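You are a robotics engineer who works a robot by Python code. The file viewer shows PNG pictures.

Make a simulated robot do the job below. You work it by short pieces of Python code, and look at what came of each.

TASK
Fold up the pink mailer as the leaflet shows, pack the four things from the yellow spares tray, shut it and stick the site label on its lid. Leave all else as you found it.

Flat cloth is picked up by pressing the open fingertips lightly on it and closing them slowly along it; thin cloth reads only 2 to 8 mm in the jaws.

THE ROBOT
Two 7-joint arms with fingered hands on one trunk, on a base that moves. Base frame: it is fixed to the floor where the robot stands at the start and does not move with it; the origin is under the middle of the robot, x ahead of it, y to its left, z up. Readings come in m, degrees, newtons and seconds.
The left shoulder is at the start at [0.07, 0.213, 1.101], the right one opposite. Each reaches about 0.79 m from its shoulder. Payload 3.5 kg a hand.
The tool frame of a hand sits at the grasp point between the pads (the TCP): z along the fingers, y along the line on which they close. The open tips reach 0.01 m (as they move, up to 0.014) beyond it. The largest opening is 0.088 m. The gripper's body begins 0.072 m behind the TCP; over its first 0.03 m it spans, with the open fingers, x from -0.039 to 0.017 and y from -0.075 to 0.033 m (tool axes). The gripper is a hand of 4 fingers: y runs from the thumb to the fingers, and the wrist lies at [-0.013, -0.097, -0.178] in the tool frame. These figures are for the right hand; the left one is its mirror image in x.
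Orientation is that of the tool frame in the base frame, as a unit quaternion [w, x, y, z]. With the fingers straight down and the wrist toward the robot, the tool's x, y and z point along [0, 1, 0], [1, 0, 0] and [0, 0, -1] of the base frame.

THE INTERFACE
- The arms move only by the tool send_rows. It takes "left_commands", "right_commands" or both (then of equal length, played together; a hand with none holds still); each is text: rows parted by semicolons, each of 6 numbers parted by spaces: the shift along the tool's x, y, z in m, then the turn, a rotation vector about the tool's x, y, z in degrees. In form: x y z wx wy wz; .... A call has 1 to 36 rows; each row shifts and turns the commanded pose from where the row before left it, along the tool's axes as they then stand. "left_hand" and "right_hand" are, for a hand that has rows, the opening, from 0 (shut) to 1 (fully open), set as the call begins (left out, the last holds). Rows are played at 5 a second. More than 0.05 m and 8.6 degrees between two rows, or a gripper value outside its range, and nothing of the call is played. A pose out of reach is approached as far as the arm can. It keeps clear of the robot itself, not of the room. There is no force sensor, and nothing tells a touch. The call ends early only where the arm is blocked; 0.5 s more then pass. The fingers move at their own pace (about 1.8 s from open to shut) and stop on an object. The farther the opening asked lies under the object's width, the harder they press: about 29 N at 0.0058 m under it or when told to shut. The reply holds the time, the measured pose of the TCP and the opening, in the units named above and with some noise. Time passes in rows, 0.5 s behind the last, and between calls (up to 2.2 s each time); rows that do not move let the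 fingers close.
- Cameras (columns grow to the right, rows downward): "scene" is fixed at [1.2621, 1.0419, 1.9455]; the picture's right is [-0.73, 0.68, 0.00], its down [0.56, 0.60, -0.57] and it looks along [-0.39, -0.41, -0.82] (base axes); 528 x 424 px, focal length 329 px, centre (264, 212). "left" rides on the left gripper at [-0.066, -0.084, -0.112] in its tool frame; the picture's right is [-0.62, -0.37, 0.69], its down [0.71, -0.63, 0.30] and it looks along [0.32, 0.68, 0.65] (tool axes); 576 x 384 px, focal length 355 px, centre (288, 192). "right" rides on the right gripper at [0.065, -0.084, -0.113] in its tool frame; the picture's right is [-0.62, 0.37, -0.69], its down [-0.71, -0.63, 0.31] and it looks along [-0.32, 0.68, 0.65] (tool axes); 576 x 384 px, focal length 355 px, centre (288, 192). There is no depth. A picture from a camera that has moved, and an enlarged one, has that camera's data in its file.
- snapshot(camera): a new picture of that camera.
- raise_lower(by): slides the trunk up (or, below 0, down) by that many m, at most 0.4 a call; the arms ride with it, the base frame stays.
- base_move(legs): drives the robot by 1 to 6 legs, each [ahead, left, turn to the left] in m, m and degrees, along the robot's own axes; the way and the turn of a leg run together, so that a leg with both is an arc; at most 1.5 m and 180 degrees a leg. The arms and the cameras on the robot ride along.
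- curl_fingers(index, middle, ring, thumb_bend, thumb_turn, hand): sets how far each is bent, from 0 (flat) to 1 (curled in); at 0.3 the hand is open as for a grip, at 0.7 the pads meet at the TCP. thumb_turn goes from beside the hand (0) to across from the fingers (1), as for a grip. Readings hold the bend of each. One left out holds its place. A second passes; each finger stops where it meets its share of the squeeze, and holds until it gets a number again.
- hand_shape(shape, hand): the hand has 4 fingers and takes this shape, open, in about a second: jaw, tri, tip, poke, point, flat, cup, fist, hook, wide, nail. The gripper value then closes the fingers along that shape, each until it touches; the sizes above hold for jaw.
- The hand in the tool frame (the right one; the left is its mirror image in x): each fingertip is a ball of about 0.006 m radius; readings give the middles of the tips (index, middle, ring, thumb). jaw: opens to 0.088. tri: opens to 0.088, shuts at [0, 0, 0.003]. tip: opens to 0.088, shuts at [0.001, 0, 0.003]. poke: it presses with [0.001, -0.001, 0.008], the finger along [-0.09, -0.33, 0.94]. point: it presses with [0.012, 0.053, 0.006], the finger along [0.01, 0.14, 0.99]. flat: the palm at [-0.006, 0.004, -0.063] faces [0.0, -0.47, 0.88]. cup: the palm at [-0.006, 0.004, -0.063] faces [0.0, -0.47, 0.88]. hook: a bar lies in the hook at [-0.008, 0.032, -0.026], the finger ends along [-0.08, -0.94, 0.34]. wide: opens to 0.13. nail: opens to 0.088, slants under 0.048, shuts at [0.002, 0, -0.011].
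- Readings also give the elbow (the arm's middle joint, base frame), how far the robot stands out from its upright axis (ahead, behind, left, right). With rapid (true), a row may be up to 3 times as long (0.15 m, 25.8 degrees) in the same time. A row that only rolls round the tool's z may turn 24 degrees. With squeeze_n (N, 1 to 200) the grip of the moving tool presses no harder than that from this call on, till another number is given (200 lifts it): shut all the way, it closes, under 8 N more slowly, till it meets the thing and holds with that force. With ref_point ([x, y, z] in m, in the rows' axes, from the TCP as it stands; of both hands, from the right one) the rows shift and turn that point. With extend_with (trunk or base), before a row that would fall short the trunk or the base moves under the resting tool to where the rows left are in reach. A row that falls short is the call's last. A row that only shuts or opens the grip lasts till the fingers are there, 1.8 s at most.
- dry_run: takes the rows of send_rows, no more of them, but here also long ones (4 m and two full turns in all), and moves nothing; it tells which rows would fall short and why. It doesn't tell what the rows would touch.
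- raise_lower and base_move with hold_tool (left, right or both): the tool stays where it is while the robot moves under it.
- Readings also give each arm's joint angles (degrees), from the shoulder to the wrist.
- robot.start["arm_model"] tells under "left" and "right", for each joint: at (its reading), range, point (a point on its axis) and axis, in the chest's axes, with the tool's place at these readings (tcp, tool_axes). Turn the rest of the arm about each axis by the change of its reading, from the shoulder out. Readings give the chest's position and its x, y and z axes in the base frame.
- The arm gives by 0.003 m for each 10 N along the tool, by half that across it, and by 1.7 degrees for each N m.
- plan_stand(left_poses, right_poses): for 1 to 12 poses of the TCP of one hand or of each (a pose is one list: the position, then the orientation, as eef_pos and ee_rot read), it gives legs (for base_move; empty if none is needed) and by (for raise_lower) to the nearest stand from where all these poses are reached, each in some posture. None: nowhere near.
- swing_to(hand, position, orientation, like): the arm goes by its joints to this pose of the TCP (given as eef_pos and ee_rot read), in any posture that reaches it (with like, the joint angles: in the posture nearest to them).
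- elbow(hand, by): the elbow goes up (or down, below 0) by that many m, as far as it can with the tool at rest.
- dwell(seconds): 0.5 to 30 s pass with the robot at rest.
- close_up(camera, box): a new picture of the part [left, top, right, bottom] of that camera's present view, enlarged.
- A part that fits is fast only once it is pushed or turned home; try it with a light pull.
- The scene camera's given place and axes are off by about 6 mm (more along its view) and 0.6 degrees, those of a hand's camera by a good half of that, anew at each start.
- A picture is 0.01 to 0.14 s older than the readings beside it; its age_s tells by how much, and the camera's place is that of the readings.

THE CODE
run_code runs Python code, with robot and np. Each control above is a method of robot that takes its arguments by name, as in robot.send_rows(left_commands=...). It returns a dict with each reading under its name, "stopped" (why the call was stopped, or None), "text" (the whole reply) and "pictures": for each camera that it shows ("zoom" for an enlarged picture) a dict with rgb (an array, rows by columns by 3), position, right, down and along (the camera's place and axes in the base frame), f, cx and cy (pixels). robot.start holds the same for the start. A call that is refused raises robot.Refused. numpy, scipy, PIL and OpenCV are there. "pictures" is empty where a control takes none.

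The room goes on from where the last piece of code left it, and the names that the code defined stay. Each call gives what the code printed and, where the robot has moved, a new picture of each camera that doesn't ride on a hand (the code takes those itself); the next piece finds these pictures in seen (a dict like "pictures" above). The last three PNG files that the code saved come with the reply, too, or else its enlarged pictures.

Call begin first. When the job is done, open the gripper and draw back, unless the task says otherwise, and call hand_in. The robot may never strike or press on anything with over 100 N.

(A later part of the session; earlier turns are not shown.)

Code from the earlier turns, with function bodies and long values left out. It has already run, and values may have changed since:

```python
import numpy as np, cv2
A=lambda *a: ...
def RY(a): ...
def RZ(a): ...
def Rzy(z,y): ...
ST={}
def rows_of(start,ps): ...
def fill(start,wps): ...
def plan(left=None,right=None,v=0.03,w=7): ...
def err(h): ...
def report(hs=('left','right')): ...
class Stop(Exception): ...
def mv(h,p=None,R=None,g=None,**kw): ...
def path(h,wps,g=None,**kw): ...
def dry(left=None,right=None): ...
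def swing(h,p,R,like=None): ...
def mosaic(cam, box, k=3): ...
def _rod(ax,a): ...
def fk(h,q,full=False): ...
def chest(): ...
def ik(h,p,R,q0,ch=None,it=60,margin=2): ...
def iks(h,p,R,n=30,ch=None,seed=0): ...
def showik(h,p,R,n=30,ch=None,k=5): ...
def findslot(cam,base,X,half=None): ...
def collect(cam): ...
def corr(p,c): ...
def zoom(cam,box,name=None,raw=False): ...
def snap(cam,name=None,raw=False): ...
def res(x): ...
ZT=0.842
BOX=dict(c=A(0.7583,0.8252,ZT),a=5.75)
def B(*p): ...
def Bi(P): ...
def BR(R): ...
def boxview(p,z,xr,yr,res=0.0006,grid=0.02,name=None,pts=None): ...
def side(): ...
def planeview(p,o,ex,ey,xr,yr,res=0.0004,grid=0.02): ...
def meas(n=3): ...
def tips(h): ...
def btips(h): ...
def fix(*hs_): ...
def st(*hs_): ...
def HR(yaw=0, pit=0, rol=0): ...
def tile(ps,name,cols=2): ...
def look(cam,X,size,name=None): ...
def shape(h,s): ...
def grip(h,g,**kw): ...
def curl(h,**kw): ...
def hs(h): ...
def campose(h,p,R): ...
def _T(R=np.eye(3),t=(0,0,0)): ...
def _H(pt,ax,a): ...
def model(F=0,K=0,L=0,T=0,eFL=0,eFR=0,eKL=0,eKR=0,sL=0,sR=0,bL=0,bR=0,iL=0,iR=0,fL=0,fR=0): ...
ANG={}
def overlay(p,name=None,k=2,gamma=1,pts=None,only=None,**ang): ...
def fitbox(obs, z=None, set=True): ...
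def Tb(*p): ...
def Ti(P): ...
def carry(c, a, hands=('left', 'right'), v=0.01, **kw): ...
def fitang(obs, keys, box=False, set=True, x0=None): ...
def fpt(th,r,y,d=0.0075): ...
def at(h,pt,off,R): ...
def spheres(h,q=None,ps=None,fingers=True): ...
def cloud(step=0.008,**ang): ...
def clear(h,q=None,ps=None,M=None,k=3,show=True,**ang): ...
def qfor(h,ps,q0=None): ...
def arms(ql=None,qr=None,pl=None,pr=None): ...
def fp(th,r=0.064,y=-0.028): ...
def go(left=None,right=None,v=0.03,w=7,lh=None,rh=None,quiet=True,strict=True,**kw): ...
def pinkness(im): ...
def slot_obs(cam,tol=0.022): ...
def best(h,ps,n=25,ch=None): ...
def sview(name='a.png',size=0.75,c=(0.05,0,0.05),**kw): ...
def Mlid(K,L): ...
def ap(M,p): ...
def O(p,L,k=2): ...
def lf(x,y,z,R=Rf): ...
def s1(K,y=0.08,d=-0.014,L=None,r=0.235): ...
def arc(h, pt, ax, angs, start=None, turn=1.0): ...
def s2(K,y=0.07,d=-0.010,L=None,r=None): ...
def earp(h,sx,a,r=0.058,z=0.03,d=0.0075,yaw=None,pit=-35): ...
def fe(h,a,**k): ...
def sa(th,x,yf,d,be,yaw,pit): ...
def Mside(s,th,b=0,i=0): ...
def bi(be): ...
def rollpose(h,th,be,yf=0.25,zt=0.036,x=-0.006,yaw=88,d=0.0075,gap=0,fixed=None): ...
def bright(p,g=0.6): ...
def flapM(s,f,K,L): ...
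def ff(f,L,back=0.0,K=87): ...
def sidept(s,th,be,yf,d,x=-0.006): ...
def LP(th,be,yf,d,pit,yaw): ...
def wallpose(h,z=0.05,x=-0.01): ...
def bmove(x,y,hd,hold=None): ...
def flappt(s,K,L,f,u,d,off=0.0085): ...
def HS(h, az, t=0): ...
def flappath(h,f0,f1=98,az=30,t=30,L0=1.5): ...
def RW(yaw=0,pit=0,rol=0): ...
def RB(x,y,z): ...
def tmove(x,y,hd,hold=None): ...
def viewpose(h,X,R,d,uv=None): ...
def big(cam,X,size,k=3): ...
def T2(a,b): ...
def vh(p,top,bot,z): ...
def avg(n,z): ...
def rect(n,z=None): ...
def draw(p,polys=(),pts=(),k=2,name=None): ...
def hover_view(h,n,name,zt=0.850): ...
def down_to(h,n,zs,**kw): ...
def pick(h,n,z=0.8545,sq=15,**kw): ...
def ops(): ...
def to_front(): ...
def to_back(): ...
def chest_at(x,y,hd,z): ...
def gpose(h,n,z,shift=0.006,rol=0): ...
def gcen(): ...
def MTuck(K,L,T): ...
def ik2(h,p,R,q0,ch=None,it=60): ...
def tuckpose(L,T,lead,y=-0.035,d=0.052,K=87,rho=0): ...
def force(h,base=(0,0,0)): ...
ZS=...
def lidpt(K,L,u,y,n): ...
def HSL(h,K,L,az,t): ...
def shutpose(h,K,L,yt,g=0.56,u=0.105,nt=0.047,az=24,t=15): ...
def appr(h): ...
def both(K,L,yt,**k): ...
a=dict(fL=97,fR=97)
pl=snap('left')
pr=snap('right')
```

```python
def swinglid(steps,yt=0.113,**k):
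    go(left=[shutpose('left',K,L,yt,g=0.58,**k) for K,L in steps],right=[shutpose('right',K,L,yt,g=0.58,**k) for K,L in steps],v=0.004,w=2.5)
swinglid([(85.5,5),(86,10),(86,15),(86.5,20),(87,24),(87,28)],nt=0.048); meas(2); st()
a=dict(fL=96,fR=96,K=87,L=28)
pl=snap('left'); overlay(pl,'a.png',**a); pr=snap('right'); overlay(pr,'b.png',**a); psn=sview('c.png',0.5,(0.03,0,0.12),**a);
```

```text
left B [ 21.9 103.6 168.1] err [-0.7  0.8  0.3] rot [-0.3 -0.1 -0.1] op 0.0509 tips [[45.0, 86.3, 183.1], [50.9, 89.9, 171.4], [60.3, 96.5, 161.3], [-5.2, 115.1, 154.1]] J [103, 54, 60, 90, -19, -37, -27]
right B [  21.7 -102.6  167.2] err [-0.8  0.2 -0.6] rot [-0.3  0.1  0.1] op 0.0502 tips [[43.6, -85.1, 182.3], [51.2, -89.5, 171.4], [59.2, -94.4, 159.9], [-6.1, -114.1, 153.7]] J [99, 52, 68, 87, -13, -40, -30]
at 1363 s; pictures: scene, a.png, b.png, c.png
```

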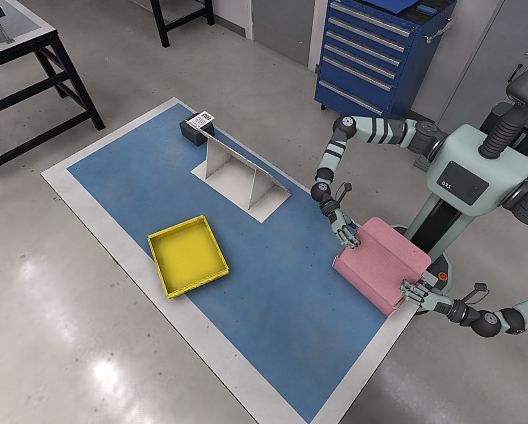

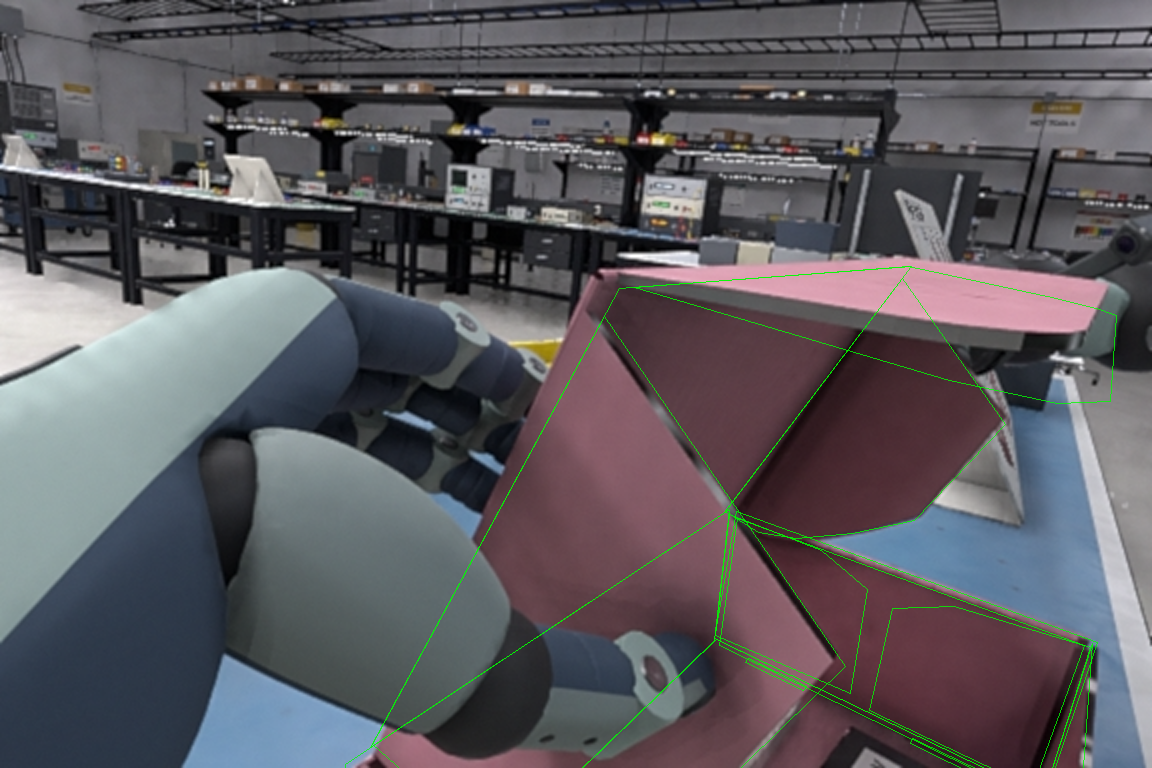

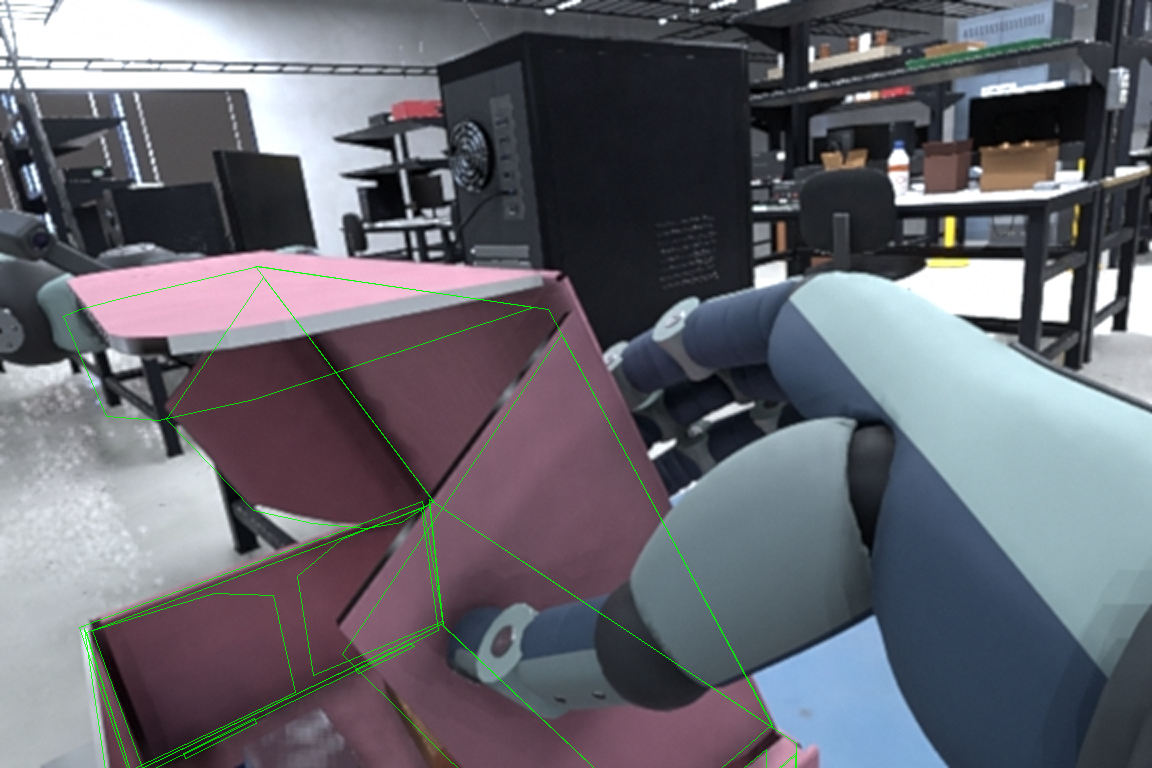

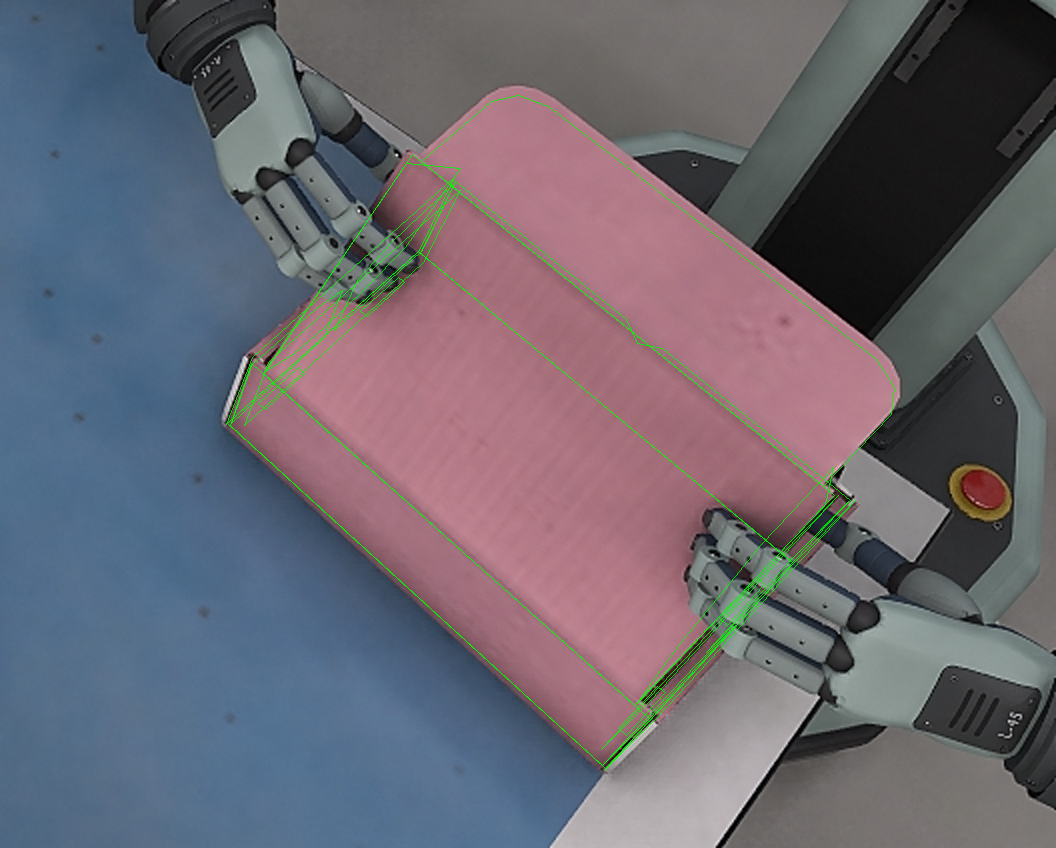

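```python
swinglid([(87.5,33),(88,37)],nt=0.048); meas(2); st()
tile([look('left',B(0.05,-0.115,0.08),0.12),look('right',B(0.05,0.115,0.08),0.12)],'a.png')
a=dict(fL=96,fR=96,K=88,L=36,T=65)
psn=sview('c.png',0.45,(0.03,0,0.12),**a);
```

```text
left B [  8.  102.8 156.8] err [ 1.2 -0.1  0.7] rot [-0.1 -0.3 -0.4] op 0.032 tips [[23.0, 88.4, 172.4], [31.3, 92.3, 161.4], [42.1, 97.5, 153.0], [-5.9, 109.5, 146.4]] J [102, 56, 58, 94, -24, -34, -38]
right B [   6.3 -101.8  155.1] err [-0.5  1.  -0.9] rot [-0.3  0.  -0. ] op 0.0449 tips [[23.4, -85.9, 171.8], [33.0, -89.4, 162.4], [38.7, -96.8, 150.3], [-17.5, -112.5, 137.2]] J [98, 55, 65, 92, -19, -37, -40]
at 1367 s; pictures: scene, a.png, c.png
```

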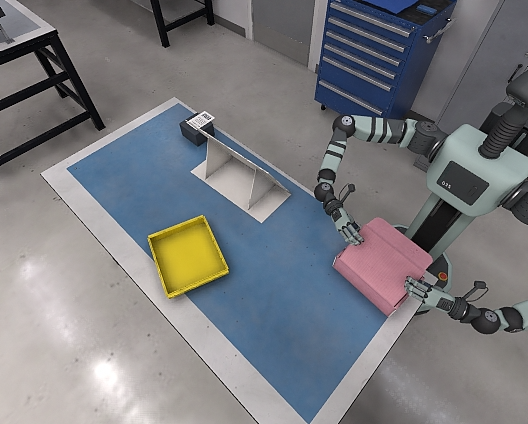

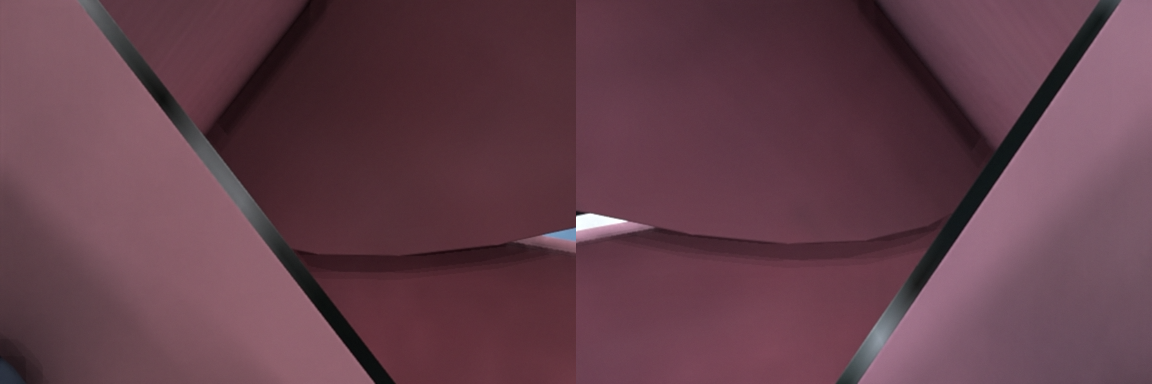

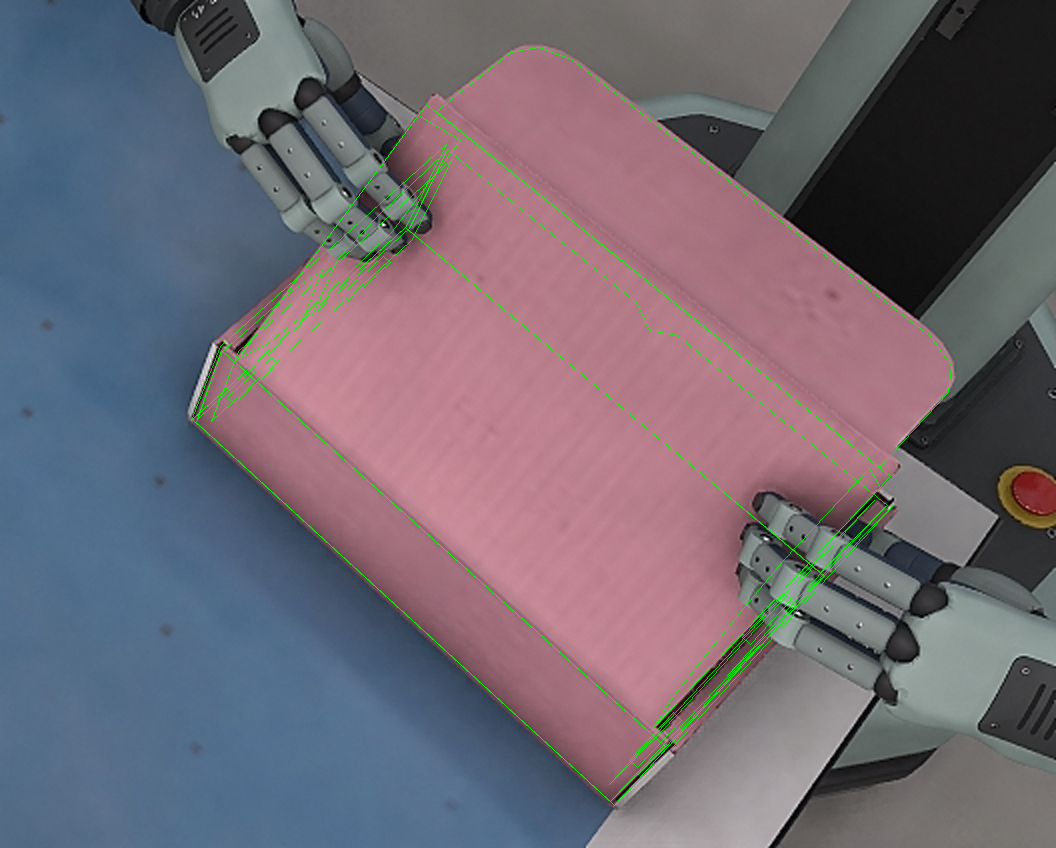

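```python
def fingpose(h,K,L,yi=0.086,u=0.11,az=50,t=15,g=0.68,n=-0.0095):
    s=1 if h=='left' else -1; R=HSL(h,K,L,az,t)
    return at(h,lidpt(K,L,u,s*yi,n),(-s*0.005,0.006+g*0.043,0.003),R)
w={h:[fingpose(h,88,37,az=36,g=0.68),fingpose(h,88,38)] for h in('left','right')}
for h in w:
    for ps in w[h]+[fingpose(h,89,70)]: clear(h,qfor(h,ps),ps,K=88,L=40,fL=90,fR=90)
go(**w,lh=0.68,rh=0.68,v=0.006,w=6); meas(2); st()
a=dict(fL=90,fR=90,K=88,L=37,T=65)
pl=snap('left'); overlay(pl,'a.png',**a); pr=snap('right'); overlay(pr,'b.png',**a); psn=sview('c.png',0.5,(0.03,0,0.12),**a);
```

```text
left [('thenar', 'fL', 45), ('thenar', 'L', 45), ('palm', 'fL', 45)]
left [('thenar', 'fL', 49), ('thenar', 'L', 49), ('palm', 'fL', 51)]
left [('palm', 'fL', 15), ('palm', 'L', 19), ('palm', 'T', 26)]
right [('thenar', 'fR', 45), ('thenar', 'L', 45), ('palm', 'fR', 45)]
right [('thenar', 'fR', 49), ('thenar', 'L', 49), ('palm', 'fR', 51)]
right [('palm', 'fR', 15), ('palm', 'L', 19), ('palm', 'T', 26)]
left B [ 12.2 115.2 158.9] err [ 0.3 -0.5 -0.7] rot [-0.1 -0.1 -0.1] op 0.0606 tips [[25.9, 85.1, 174.5], [36.4, 87.0, 163.3], [47.3, 90.5, 157.9], [-7.6, 141.0, 143.5]] J [107, 43, 56, 71, -18, -65, -37]
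right B [  12.2 -115.1  160.3] err [0.3 0.6 0.7] rot [-0.1  0.1  0.2] op 0.0599 tips [[25.9, -84.5, 175.1], [36.2, -86.3, 165.9], [46.7, -90.4, 158.2], [-7.7, -142.2, 145.2]] J [104, 40, 61, 67, -13, -69, -41]
at 1370 s; pictures: scene, a.png, b.png, c.png
```

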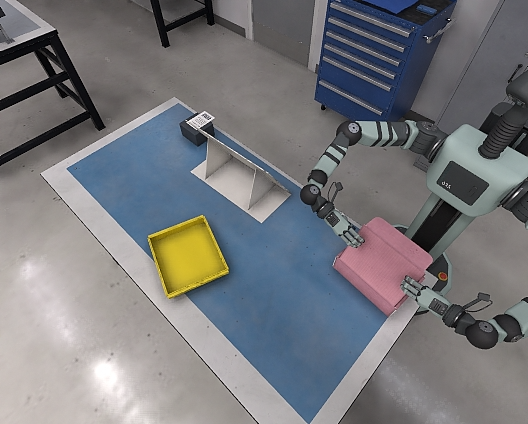

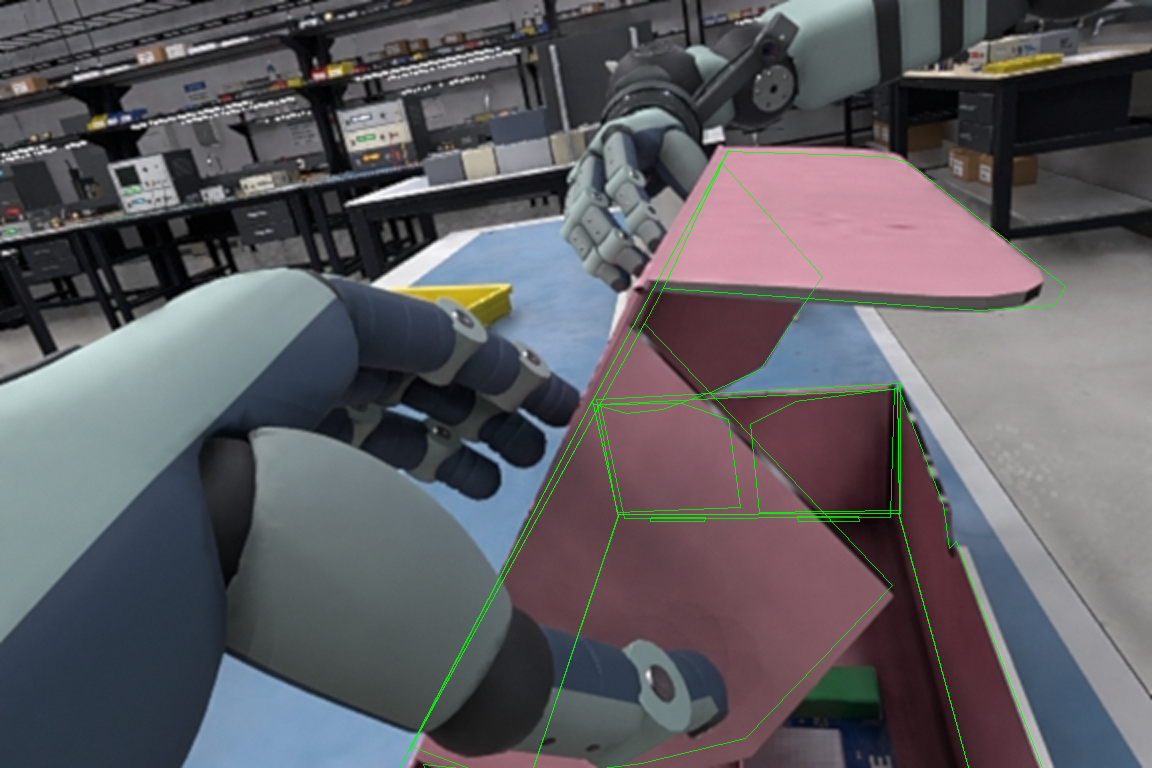

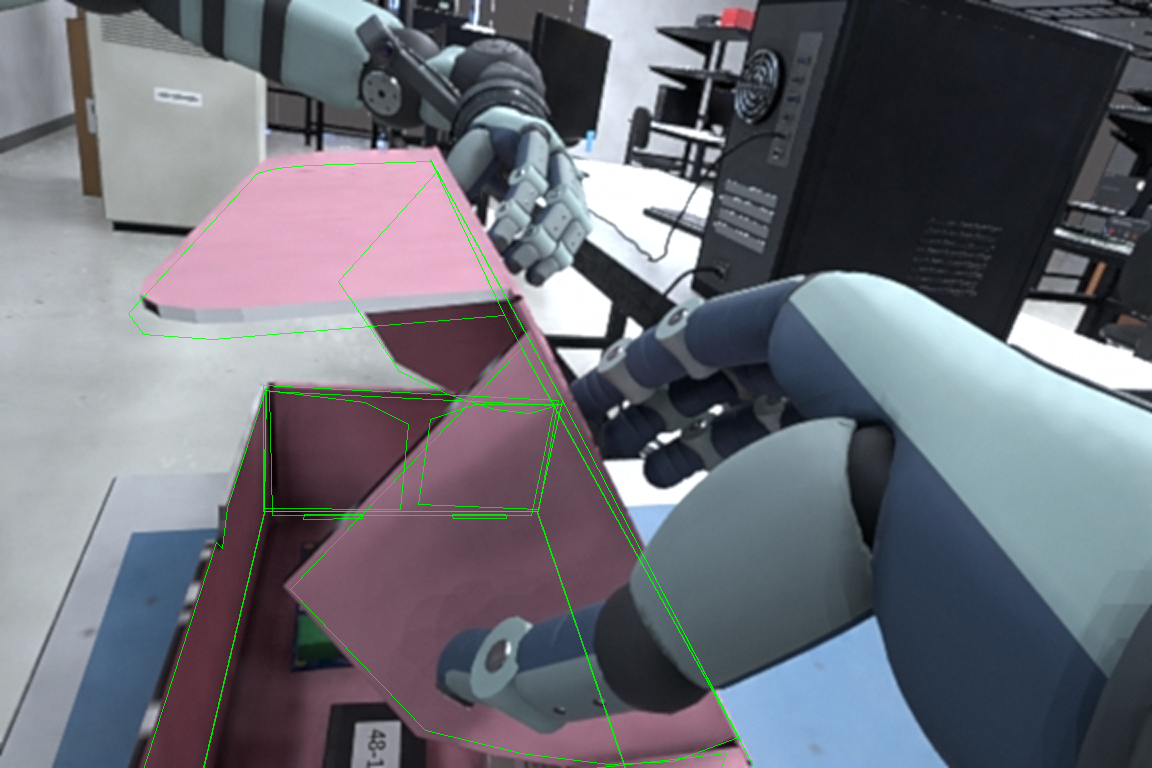

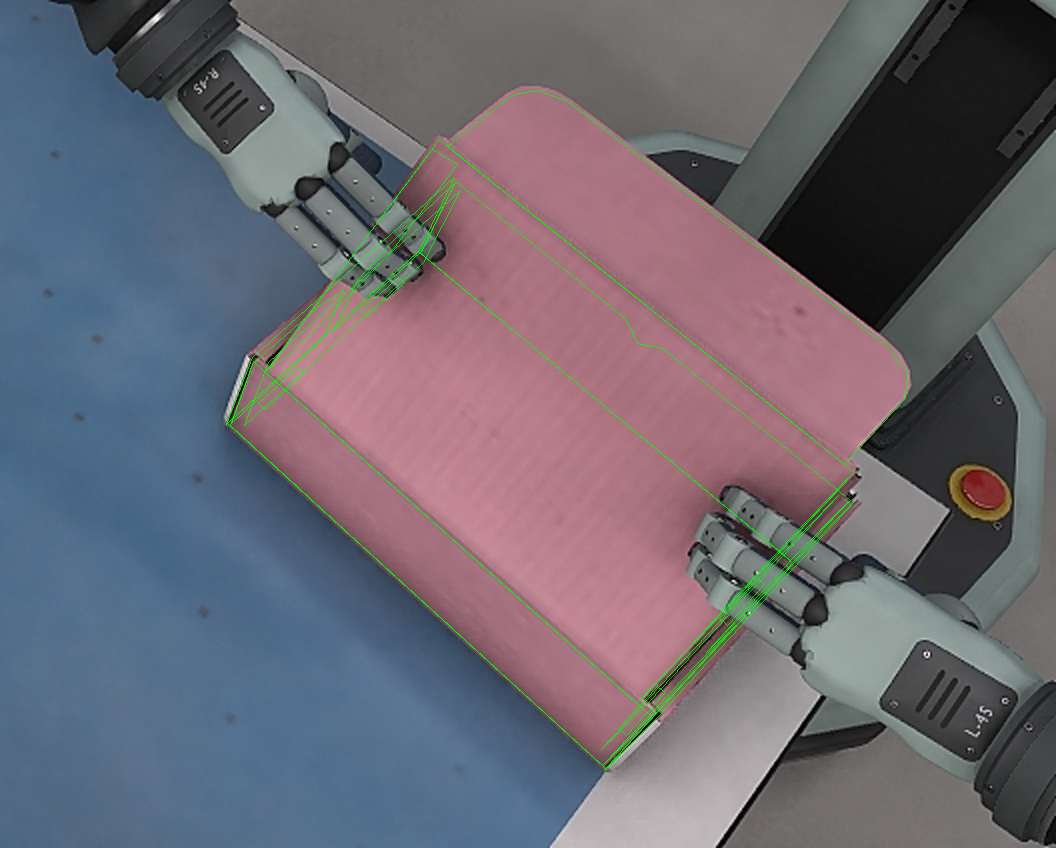

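```python
steps=[(88,45),(88.5,52),(89,58),(89,64),(89,69)]
go(**{h:[fingpose(h,K,L) for K,L in steps] for h in('left','right')},v=0.004,w=2.5); meas(2); st()
a=dict(fL=90,fR=90,K=89,L=68,T=64); overlay(snap('left'),'a.png',**a)
steps=[(89,62),(89,55),(89,48),(89,42)]
go(**{h:[fingpose(h,K,L) for K,L in steps] for h in('left','right')},v=0.005,w=3); meas(2); st()
a=dict(fL=90,fR=90,K=89,L=55,T=64)
pl=snap('left'); overlay(pl,'b.png',**a); psn=sview('c.png',0.5,(0.03,0,0.12),**a);
```

```text
left B [-21.7 116.1 110.3] err [-0.3  0.4 -0.1] rot [ 0.1 -0.1 -0.3] op 0.0611 tips [[-18.2, 85.5, 130.1], [-3.6, 87.8, 126.8], [8.5, 91.3, 128.0], [-30.3, 142.0, 86.8]] J [119, 50, 36, 94, -26, -44, -72]
right B [ -22.9 -115.9  108.2] err [-1.5 -0.2 -2.3] rot [-0.3  0.1  0.1] op 0.0588 tips [[-19.0, -85.0, 127.5], [-5.5, -87.0, 125.6], [7.6, -91.1, 124.6], [-31.7, -143.0, 84.9]] J [115, 49, 42, 92, -22, -46, -74]
left B [  5.2 116.2 152.5] err [ 1.5  0.5 -0.8] rot [ 0.1 -0.  -0.3] op 0.0611 tips [[17.2, 85.2, 167.8], [28.8, 87.9, 158.9], [40.1, 91.4, 154.5], [-13.1, 142.1, 135.5]] J [110, 44, 51, 75, -21, -62, -41]
right B [   2.5 -115.5  151.4] err [-1.2  0.2 -1.8] rot [-0.4  0.2  0.3] op 0.0603 tips [[14.0, -85.2, 166.0], [25.9, -86.6, 158.9], [37.1, -90.7, 152.1], [-15.9, -142.7, 134.9]] J [107, 42, 56, 72, -16, -65, -44]
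at 1379 s; pictures: scene, a.png, b.png, c.png
```

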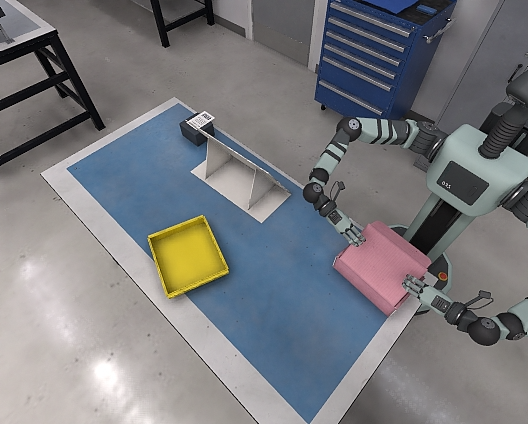

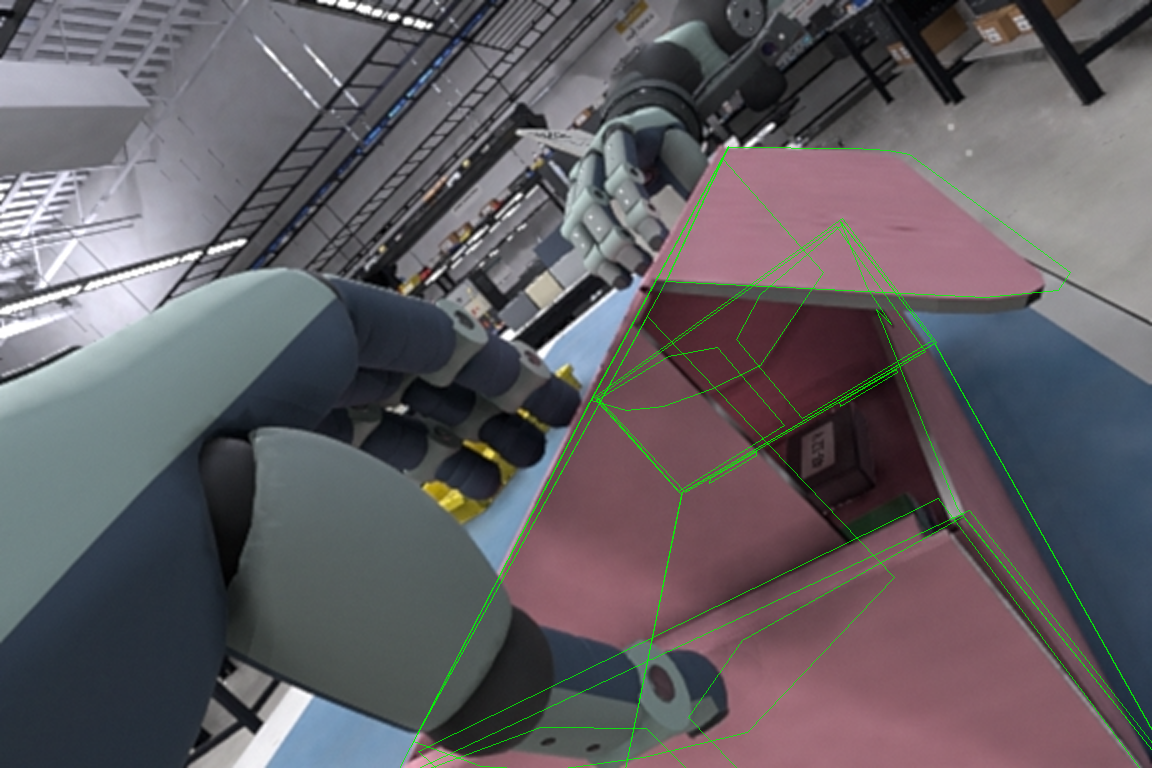

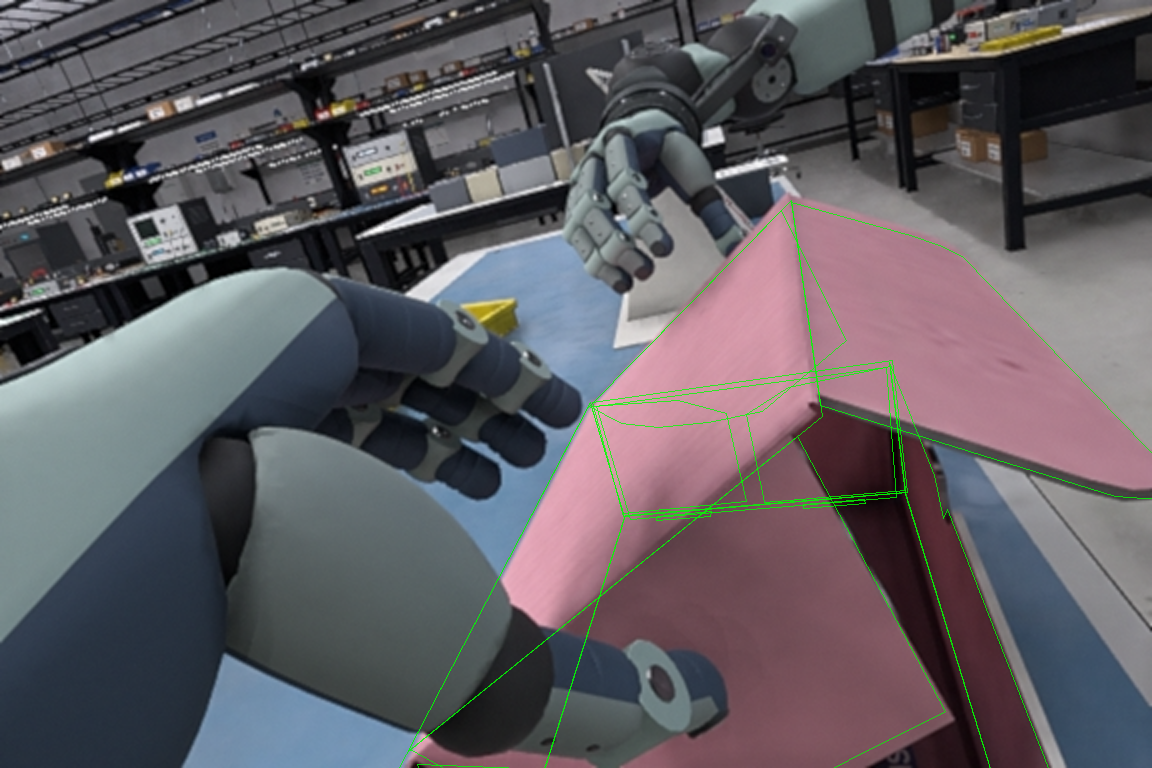

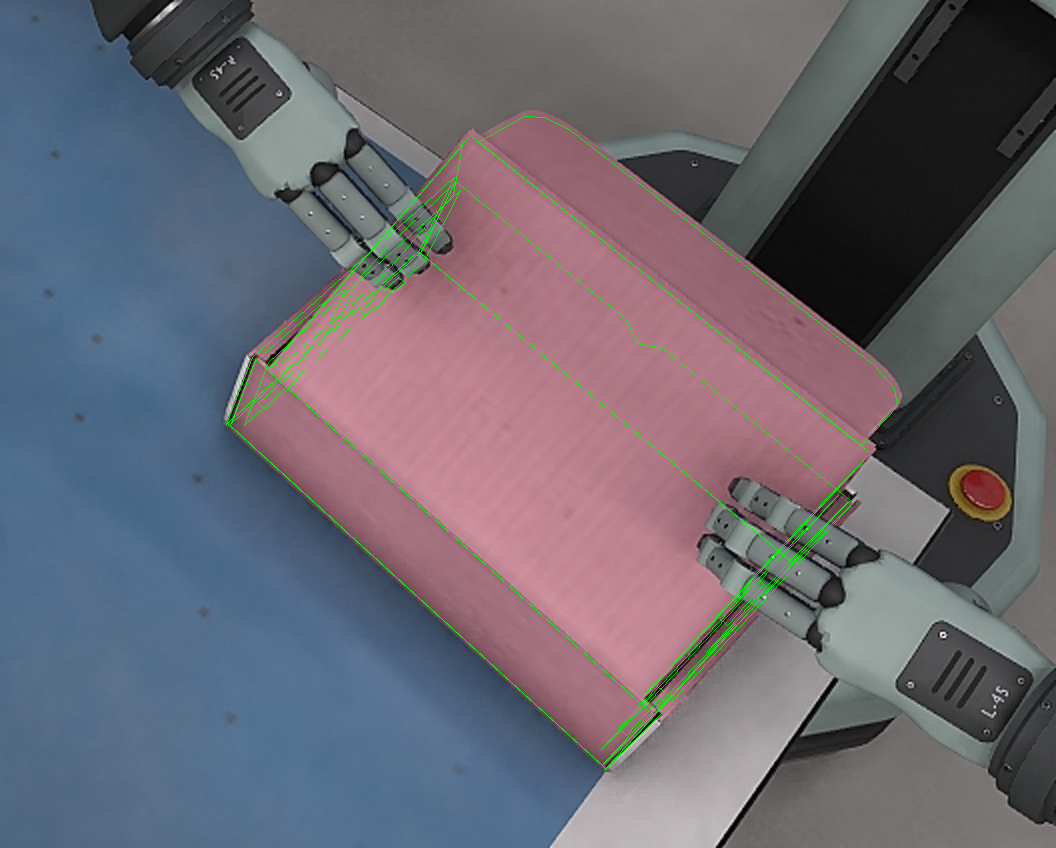

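```python
ANG.update(fL=90,fR=90,K=89,L=55,T=64)
def straddle(K,L,ut,nt=0.0485,y=0.0,g=0.66,ang=56,rho=0):
    M=Mlid(K,L)[:3,:3]; U,Y,N=M[:,0],M[:,1],M[:,2]; a=np.radians(ang)
    R=BR(Rzy(-np.sin(a)*U+np.cos(a)*N,-np.cos(a)*U-np.sin(a)*N))@RY(rho)
    return at('right',lidpt(K,L,ut,y,nt),(0,-(0.0065+g*0.0435),0.003),R)
def backstop(x=0.0885,y=0.01,z=0.06,g=0.8): return (B(x,y,z),HR(-86,0,-6))
res=[]
for bx in(-0.5,-0.53,-0.56):
  for by in(0,0.08,0.16):
    for hd in(0,-15,-28):
      for zc in(1.05,1.12):
        t=B(bx,by,0); ch=(A(t[0],t[1],zc),RZ(BOX['a']+hd)); ms=[]
        for h,ps,q0 in(('left',backstop(),[100,30,70,60,40,-30,-110]),('right',straddle(89,55,0.19),[125,20,55,115,50,30,-10]),('right',straddle(89,68,0.148),[125,20,55,115,50,30,-10])):
            q,e,mg=ik2(h,*ps,q0,ch,it=40); ms.append(mg if e<1e-3 else -1)
        res.append((min(ms),bx,by,hd,zc,np.round(ms),np.round(Ti(t)[0],3)))
for r in sorted(res,key=lambda r:-r[0])[:12]: print(r)
```

```text
(np.float64(32.21508638414082), -0.56, 0.16, -28, 1.05, array([45., 32., 34.]), np.float64(-0.392))
(np.float64(31.040207048204202), -0.56, 0.16, -28, 1.12, array([45., 31., 34.]), np.float64(-0.392))
(np.float64(27.723528198487614), -0.53, 0.16, -28, 1.12, array([48., 28., 28.]), np.float64(-0.362))
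(np.float64(26.82039814783265), -0.53, 0.16, -28, 1.05, array([46., 31., 27.]), np.float64(-0.362))
(np.float64(23.29118926582158), -0.56, 0.08, -15, 1.05, array([33., 26., 23.]), np.float64(-0.399))
(np.float64(20.712073379149217), -0.5, 0.16, -28, 1.12, array([46., 21., 21.]), np.float64(-0.332))
(np.float64(19.885391724719582), -0.56, 0.08, -15, 1.12, array([33., 25., 20.]), np.float64(-0.399))
(np.float64(19.678761684746625), -0.53, 0.08, -15, 1.05, array([39., 24., 20.]), np.float64(-0.369))
(np.float64(19.627759177853562), -0.5, 0.16, -28, 1.05, array([43., 24., 20.]), np.float64(-0.332))
(np.float64(18.26772283060455), -0.56, 0.08, -28, 1.05, array([46., 19., 18.]), np.float64(-0.399))
(np.float64(17.109863257481177), -0.53, 0.08, -28, 1.12, array([46., 17., 18.]), np.float64(-0.369))
(np.float64(16.759761481262164), -0.56, 0.08, -28, 1.12, array([49., 17., 21.]), np.float64(-0.399))
at 1379 s; pictures: none, as the robot has not moved
```

```python
go(left=[(B(0.0,0.17,0.2),HR(-80,-25))],right=[(B(-0.03,-0.15,0.21),HR(70,-25))],v=0.015,w=6)
go(right=[(B(-0.07,-0.11,0.23),HR(30,-20))],v=0.015,w=6)
t=B(-0.55,0.14,0); bmove(t[0],t[1],BOX['a']-26,'both'); st(); print(ST['chest position'])
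WL=[(B(0.06,0.15,0.19),HR(-86,-5,-3)),(B(0.10,0.05,0.16),HR(-86,0,-6)),backstop(0.098,z=0.11),backstop(0.096)]
s0=straddle(89,55,0.2,nt=0.045); WR=[(s0[0]+A(-0.01,-0.02,0.035),s0[1]),s0]
q=ST['left_joint angles']
for ps in WL+[backstop()]: q=qfor('left',ps,q); print(np.round(q),end=' '); clear('left',q,ps)
qr=ST['right_joint angles']
for ps,L,T in[(WR[0],55,64),(WR[1],55,64),(straddle(89,55,0.148),55,106),(straddle(89,68,0.148),68,106)]: qr=qfor('right',ps,qr); print(np.round(qr),end=' '); clear('right',qr,ps,L=L,T=T); arms(q,qr,backstop(),ps)
dry(left=WL); dry(right=WR+[straddle(89,55,0.148),straddle(89,68,0.148)]);
```

```text
base [0.1012, 1.0738, -22.1] None
left B [  0.9 169.5 197.6] err [0. 0. 0.] rot [0. 0. 0.] op 0.0611 tips [[1.6, 134.8, 209.2], [16.3, 137.5, 209.3], [28.1, 140.1, 213.0], [-4.1, 200.5, 180.1]] J [166, 55, 4, 105, -8, -40, -75]
right B [ -70.5 -109.4  227.8] err [0. 0. 0.] rot [0. 0. 0.] op 0.0603 tips [[-43.2, -88.2, 235.8], [-35.1, -99.5, 237.1], [-29.6, -111.8, 239.1], [-99.9, -126.3, 213.5]] J [146, 34, 46, 108, 13, -11, -50]
[0.1063, 1.0702, 1.0777]
[143.  36.  16.  77.  -6. -60. -70.] left [('palm', 'L', 121), ('palm', 'fL', 121), ('thenar', 'fL', 125)]
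[122.  20.  28.  50.  -5. -67. -62.] left [('thenar', 'L', 109), ('thenar', 'fL', 113), ('palm', 'L', 120)]
[115.  16.  30.  48.  -5. -61. -61.] left [('thenar', 'L', 67), ('thenar', 'K', 75), ('cam', 'L', 77)]
[111.  16.  29.  51.  -6. -56. -63.] left [('thenar', 'L', 25), ('thenar', 'K', 27), ('cam', 'L', 36)]
[113.  17.  29.  54.  -6. -54. -63.] left [('thenar', 'L', 21), ('thenar', 'K', 24), ('cam', 'L', 31)]
[154.   7.  57. 117.  41.  11.   1.] right [('thenar', 'T', 102), ('palm', 'T', 107), ('palm', 'L', 107)]
arms 133 ('upper', 'cam')
[149.   1.  57. 116.  41.  16.   5.] right [('thenar', 'T', 67), ('palm', 'T', 71), ('palm', 'L', 71)]
arms 117 ('cam', 'palm')
[142.  -3.  53. 108.  37.  19.   1.] right [('palm', 'L', 28), ('palm', 'T', 28), ('thenar', 'L', 28)]
arms 80 ('cam', 'palm')
[138.  -8.  50. 117.  43.  44.  13.] right [('palm', 'L', 28), ('palm', 'T', 28), ('thenar', 'L', 28)]
arms 94 ('cam', 'palm')
every row is in reach
left fingertips at the last pose, as now bent (base frame): [[0.745, 0.92, 0.902], [0.759, 0.921, 0.9], [0.773, 0.92, 0.903], [0.746, 0.992, 0.902]]
every row is in reach
right fingertips at the last pose, as now bent (base frame): [[0.635, 0.953, 0.974], [0.635, 0.939, 0.975], [0.634, 0.925, 0.977], [0.574, 0.949, 0.936]]
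at 1387 s; pictures: scene
```

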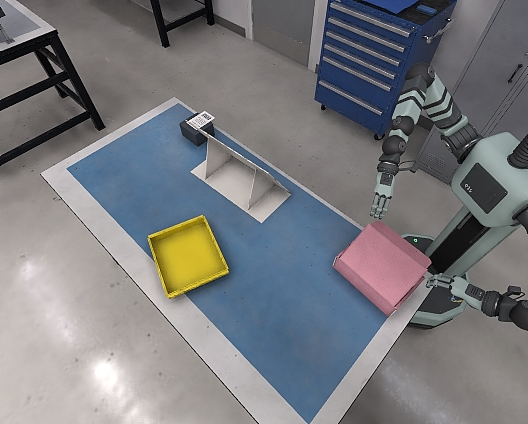

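```python
go(left=WL,lh=0.8,v=0.015,w=5); go(right=WR,rh=0.66,v=0.012,w=5); fix('left','right'); meas(2); st()
pl=snap('left'); overlay(pl,'a.png'); pr=snap('right'); overlay(pr,'b.png'); psn=sview('c.png',0.5,(0.0,0,0.12));
```

```text
left B [95.5  9.2 60.2] err [-0.5 -0.8  0.2] rot [-0.2 -0.2 -0. ] op 0.0722 tips [[93.2, -32.1, 56.7], [106.6, -29.8, 55.3], [120.4, -30.2, 58.6], [92.3, 51.5, 57.7]] J [113, 17, 28, 53, -9, -54, -62]
right B [-75.6   0.5 176.3] err [-0.1  0.5  0.3] rot [-0.   0.2 -0.1] op 0.0583 tips [[-41.4, 5.3, 184.2], [-41.9, -8.3, 185.3], [-41.3, -22.0, 187.5], [-108.4, 1.0, 161.7]] J [151, 0, 56, 116, 41, 15, 6]
at 1399 s; pictures: scene, a.png, b.png, c.png
```

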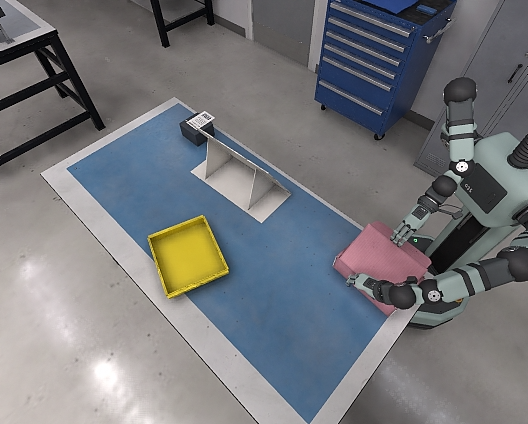

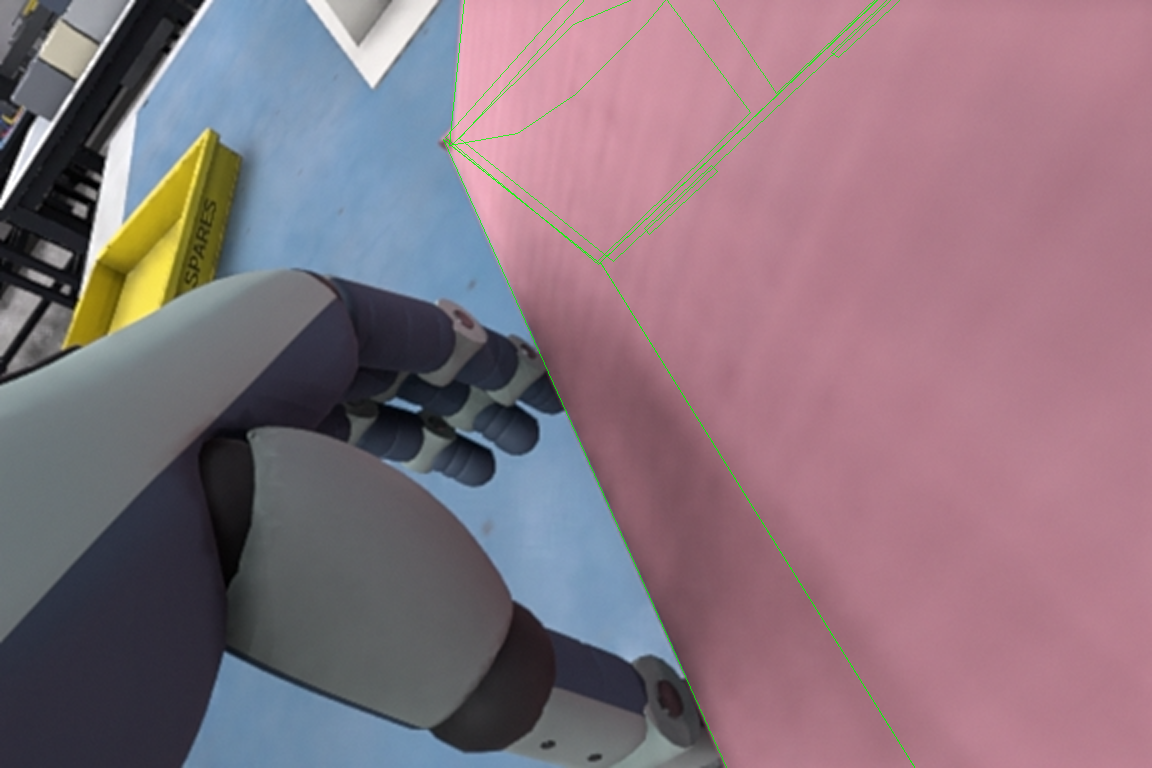

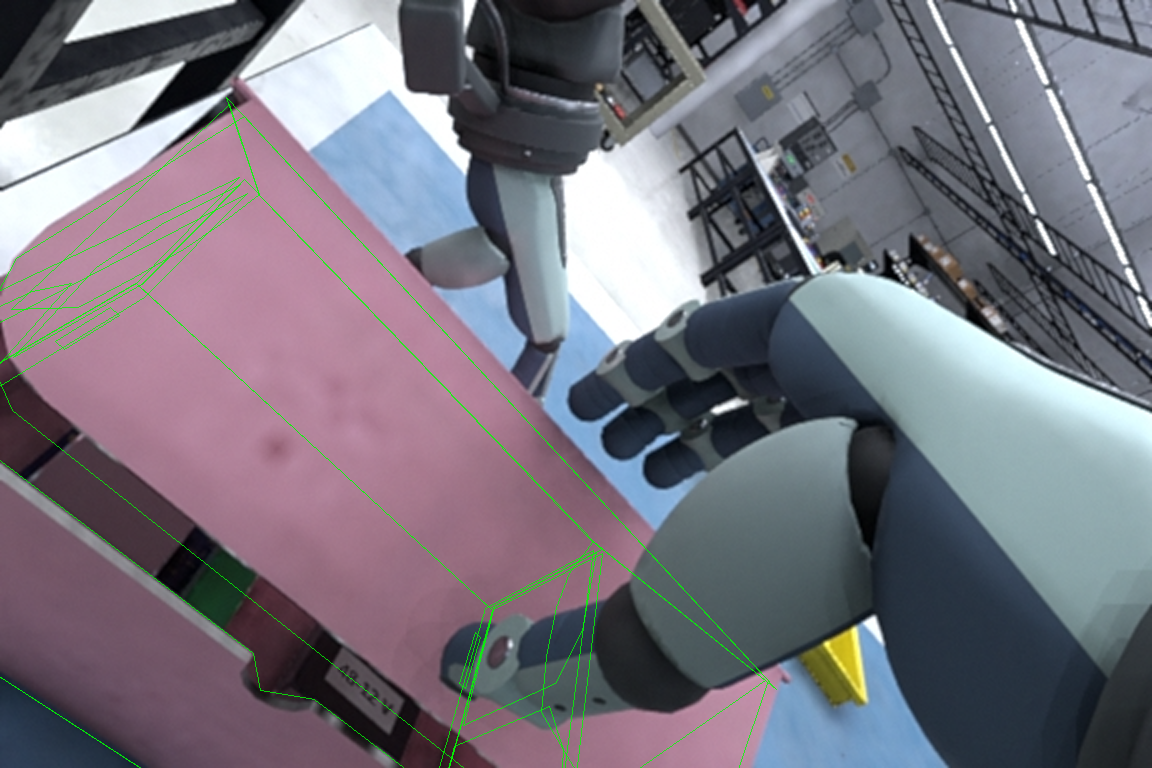

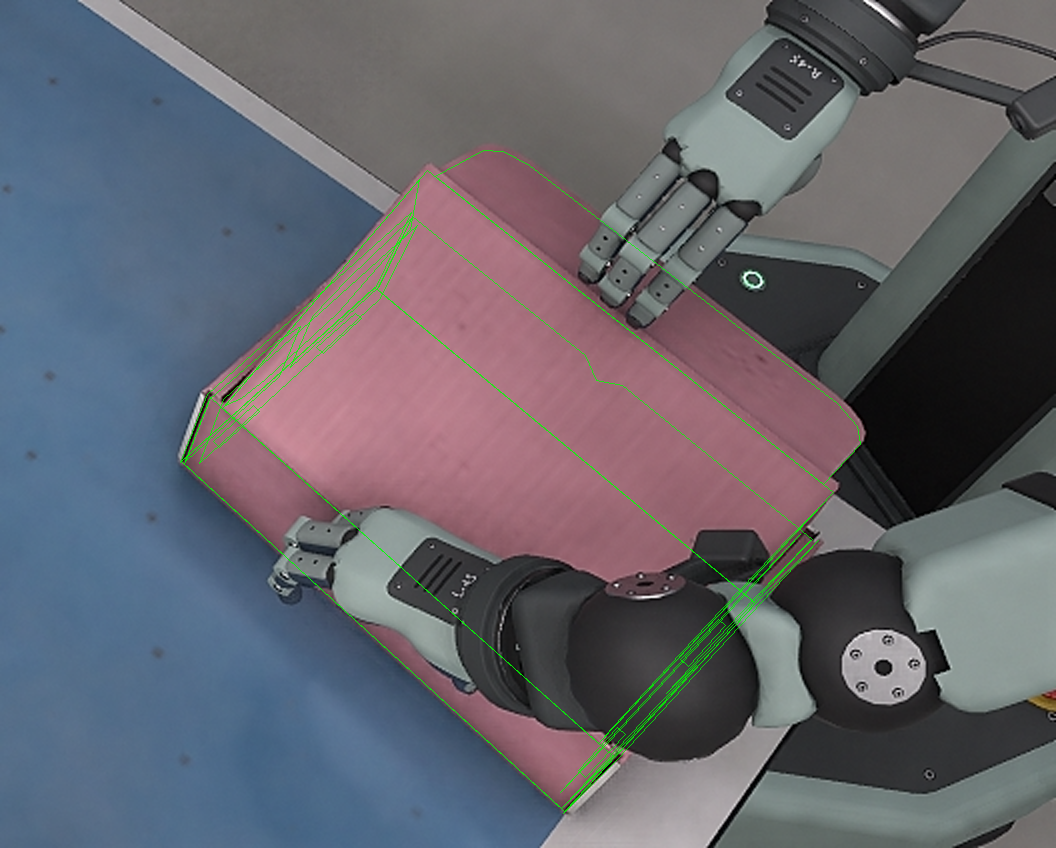

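```python
go(left=[backstop(0.091)],v=0.003)
go(right=[straddle(89,53,0.2,nt=0.046),straddle(89,53,0.18,nt=0.046),straddle(89,53.5,0.165,nt=0.047)],v=0.003,w=2); st('right')
overlay(snap('right'),'a.png',L=54,T=87)
go(right=[straddle(89,54,0.15,nt=0.048)],v=0.003,w=2); meas(2); st()
pr=snap('right'); overlay(pr,'b.png',L=54,T=104); psn=sview('c.png',0.5,(0.0,0,0.12),L=54,T=104);
```

```text
right B [-46.3   0.4 158.4] err [0.1 0.4 1.3] rot [-0.1  0.2 -0.1] op 0.0598 tips [[-11.9, 5.2, 165.5], [-12.4, -8.4, 166.6], [-11.7, -22.1, 168.7], [-79.5, 0.6, 144.6]] J [146, -2, 54, 109, 38, 14, 2]
left B [90.5  8.2 60. ] err [-0.5 -1.8  0. ] rot [ 0.2  0.3 -0. ] op 0.0719 tips [[87.7, -32.1, 57.0], [101.5, -31.0, 54.9], [115.3, -31.2, 57.9], [88.3, 48.7, 57.2]] J [114, 17, 27, 55, -9, -54, -62]
right B [-37.1   0.7 146.1] err [-1.4  0.7 -0. ] rot [-0.1  0.3 -0.2] op 0.0573 tips [[-2.7, 5.4, 153.4], [-3.2, -8.2, 154.5], [-2.6, -21.9, 156.7], [-69.7, 1.8, 132.5]] J [143, -4, 52, 107, 37, 16, 2]
at 1406 s; pictures: scene, a.png, b.png, c.png
```

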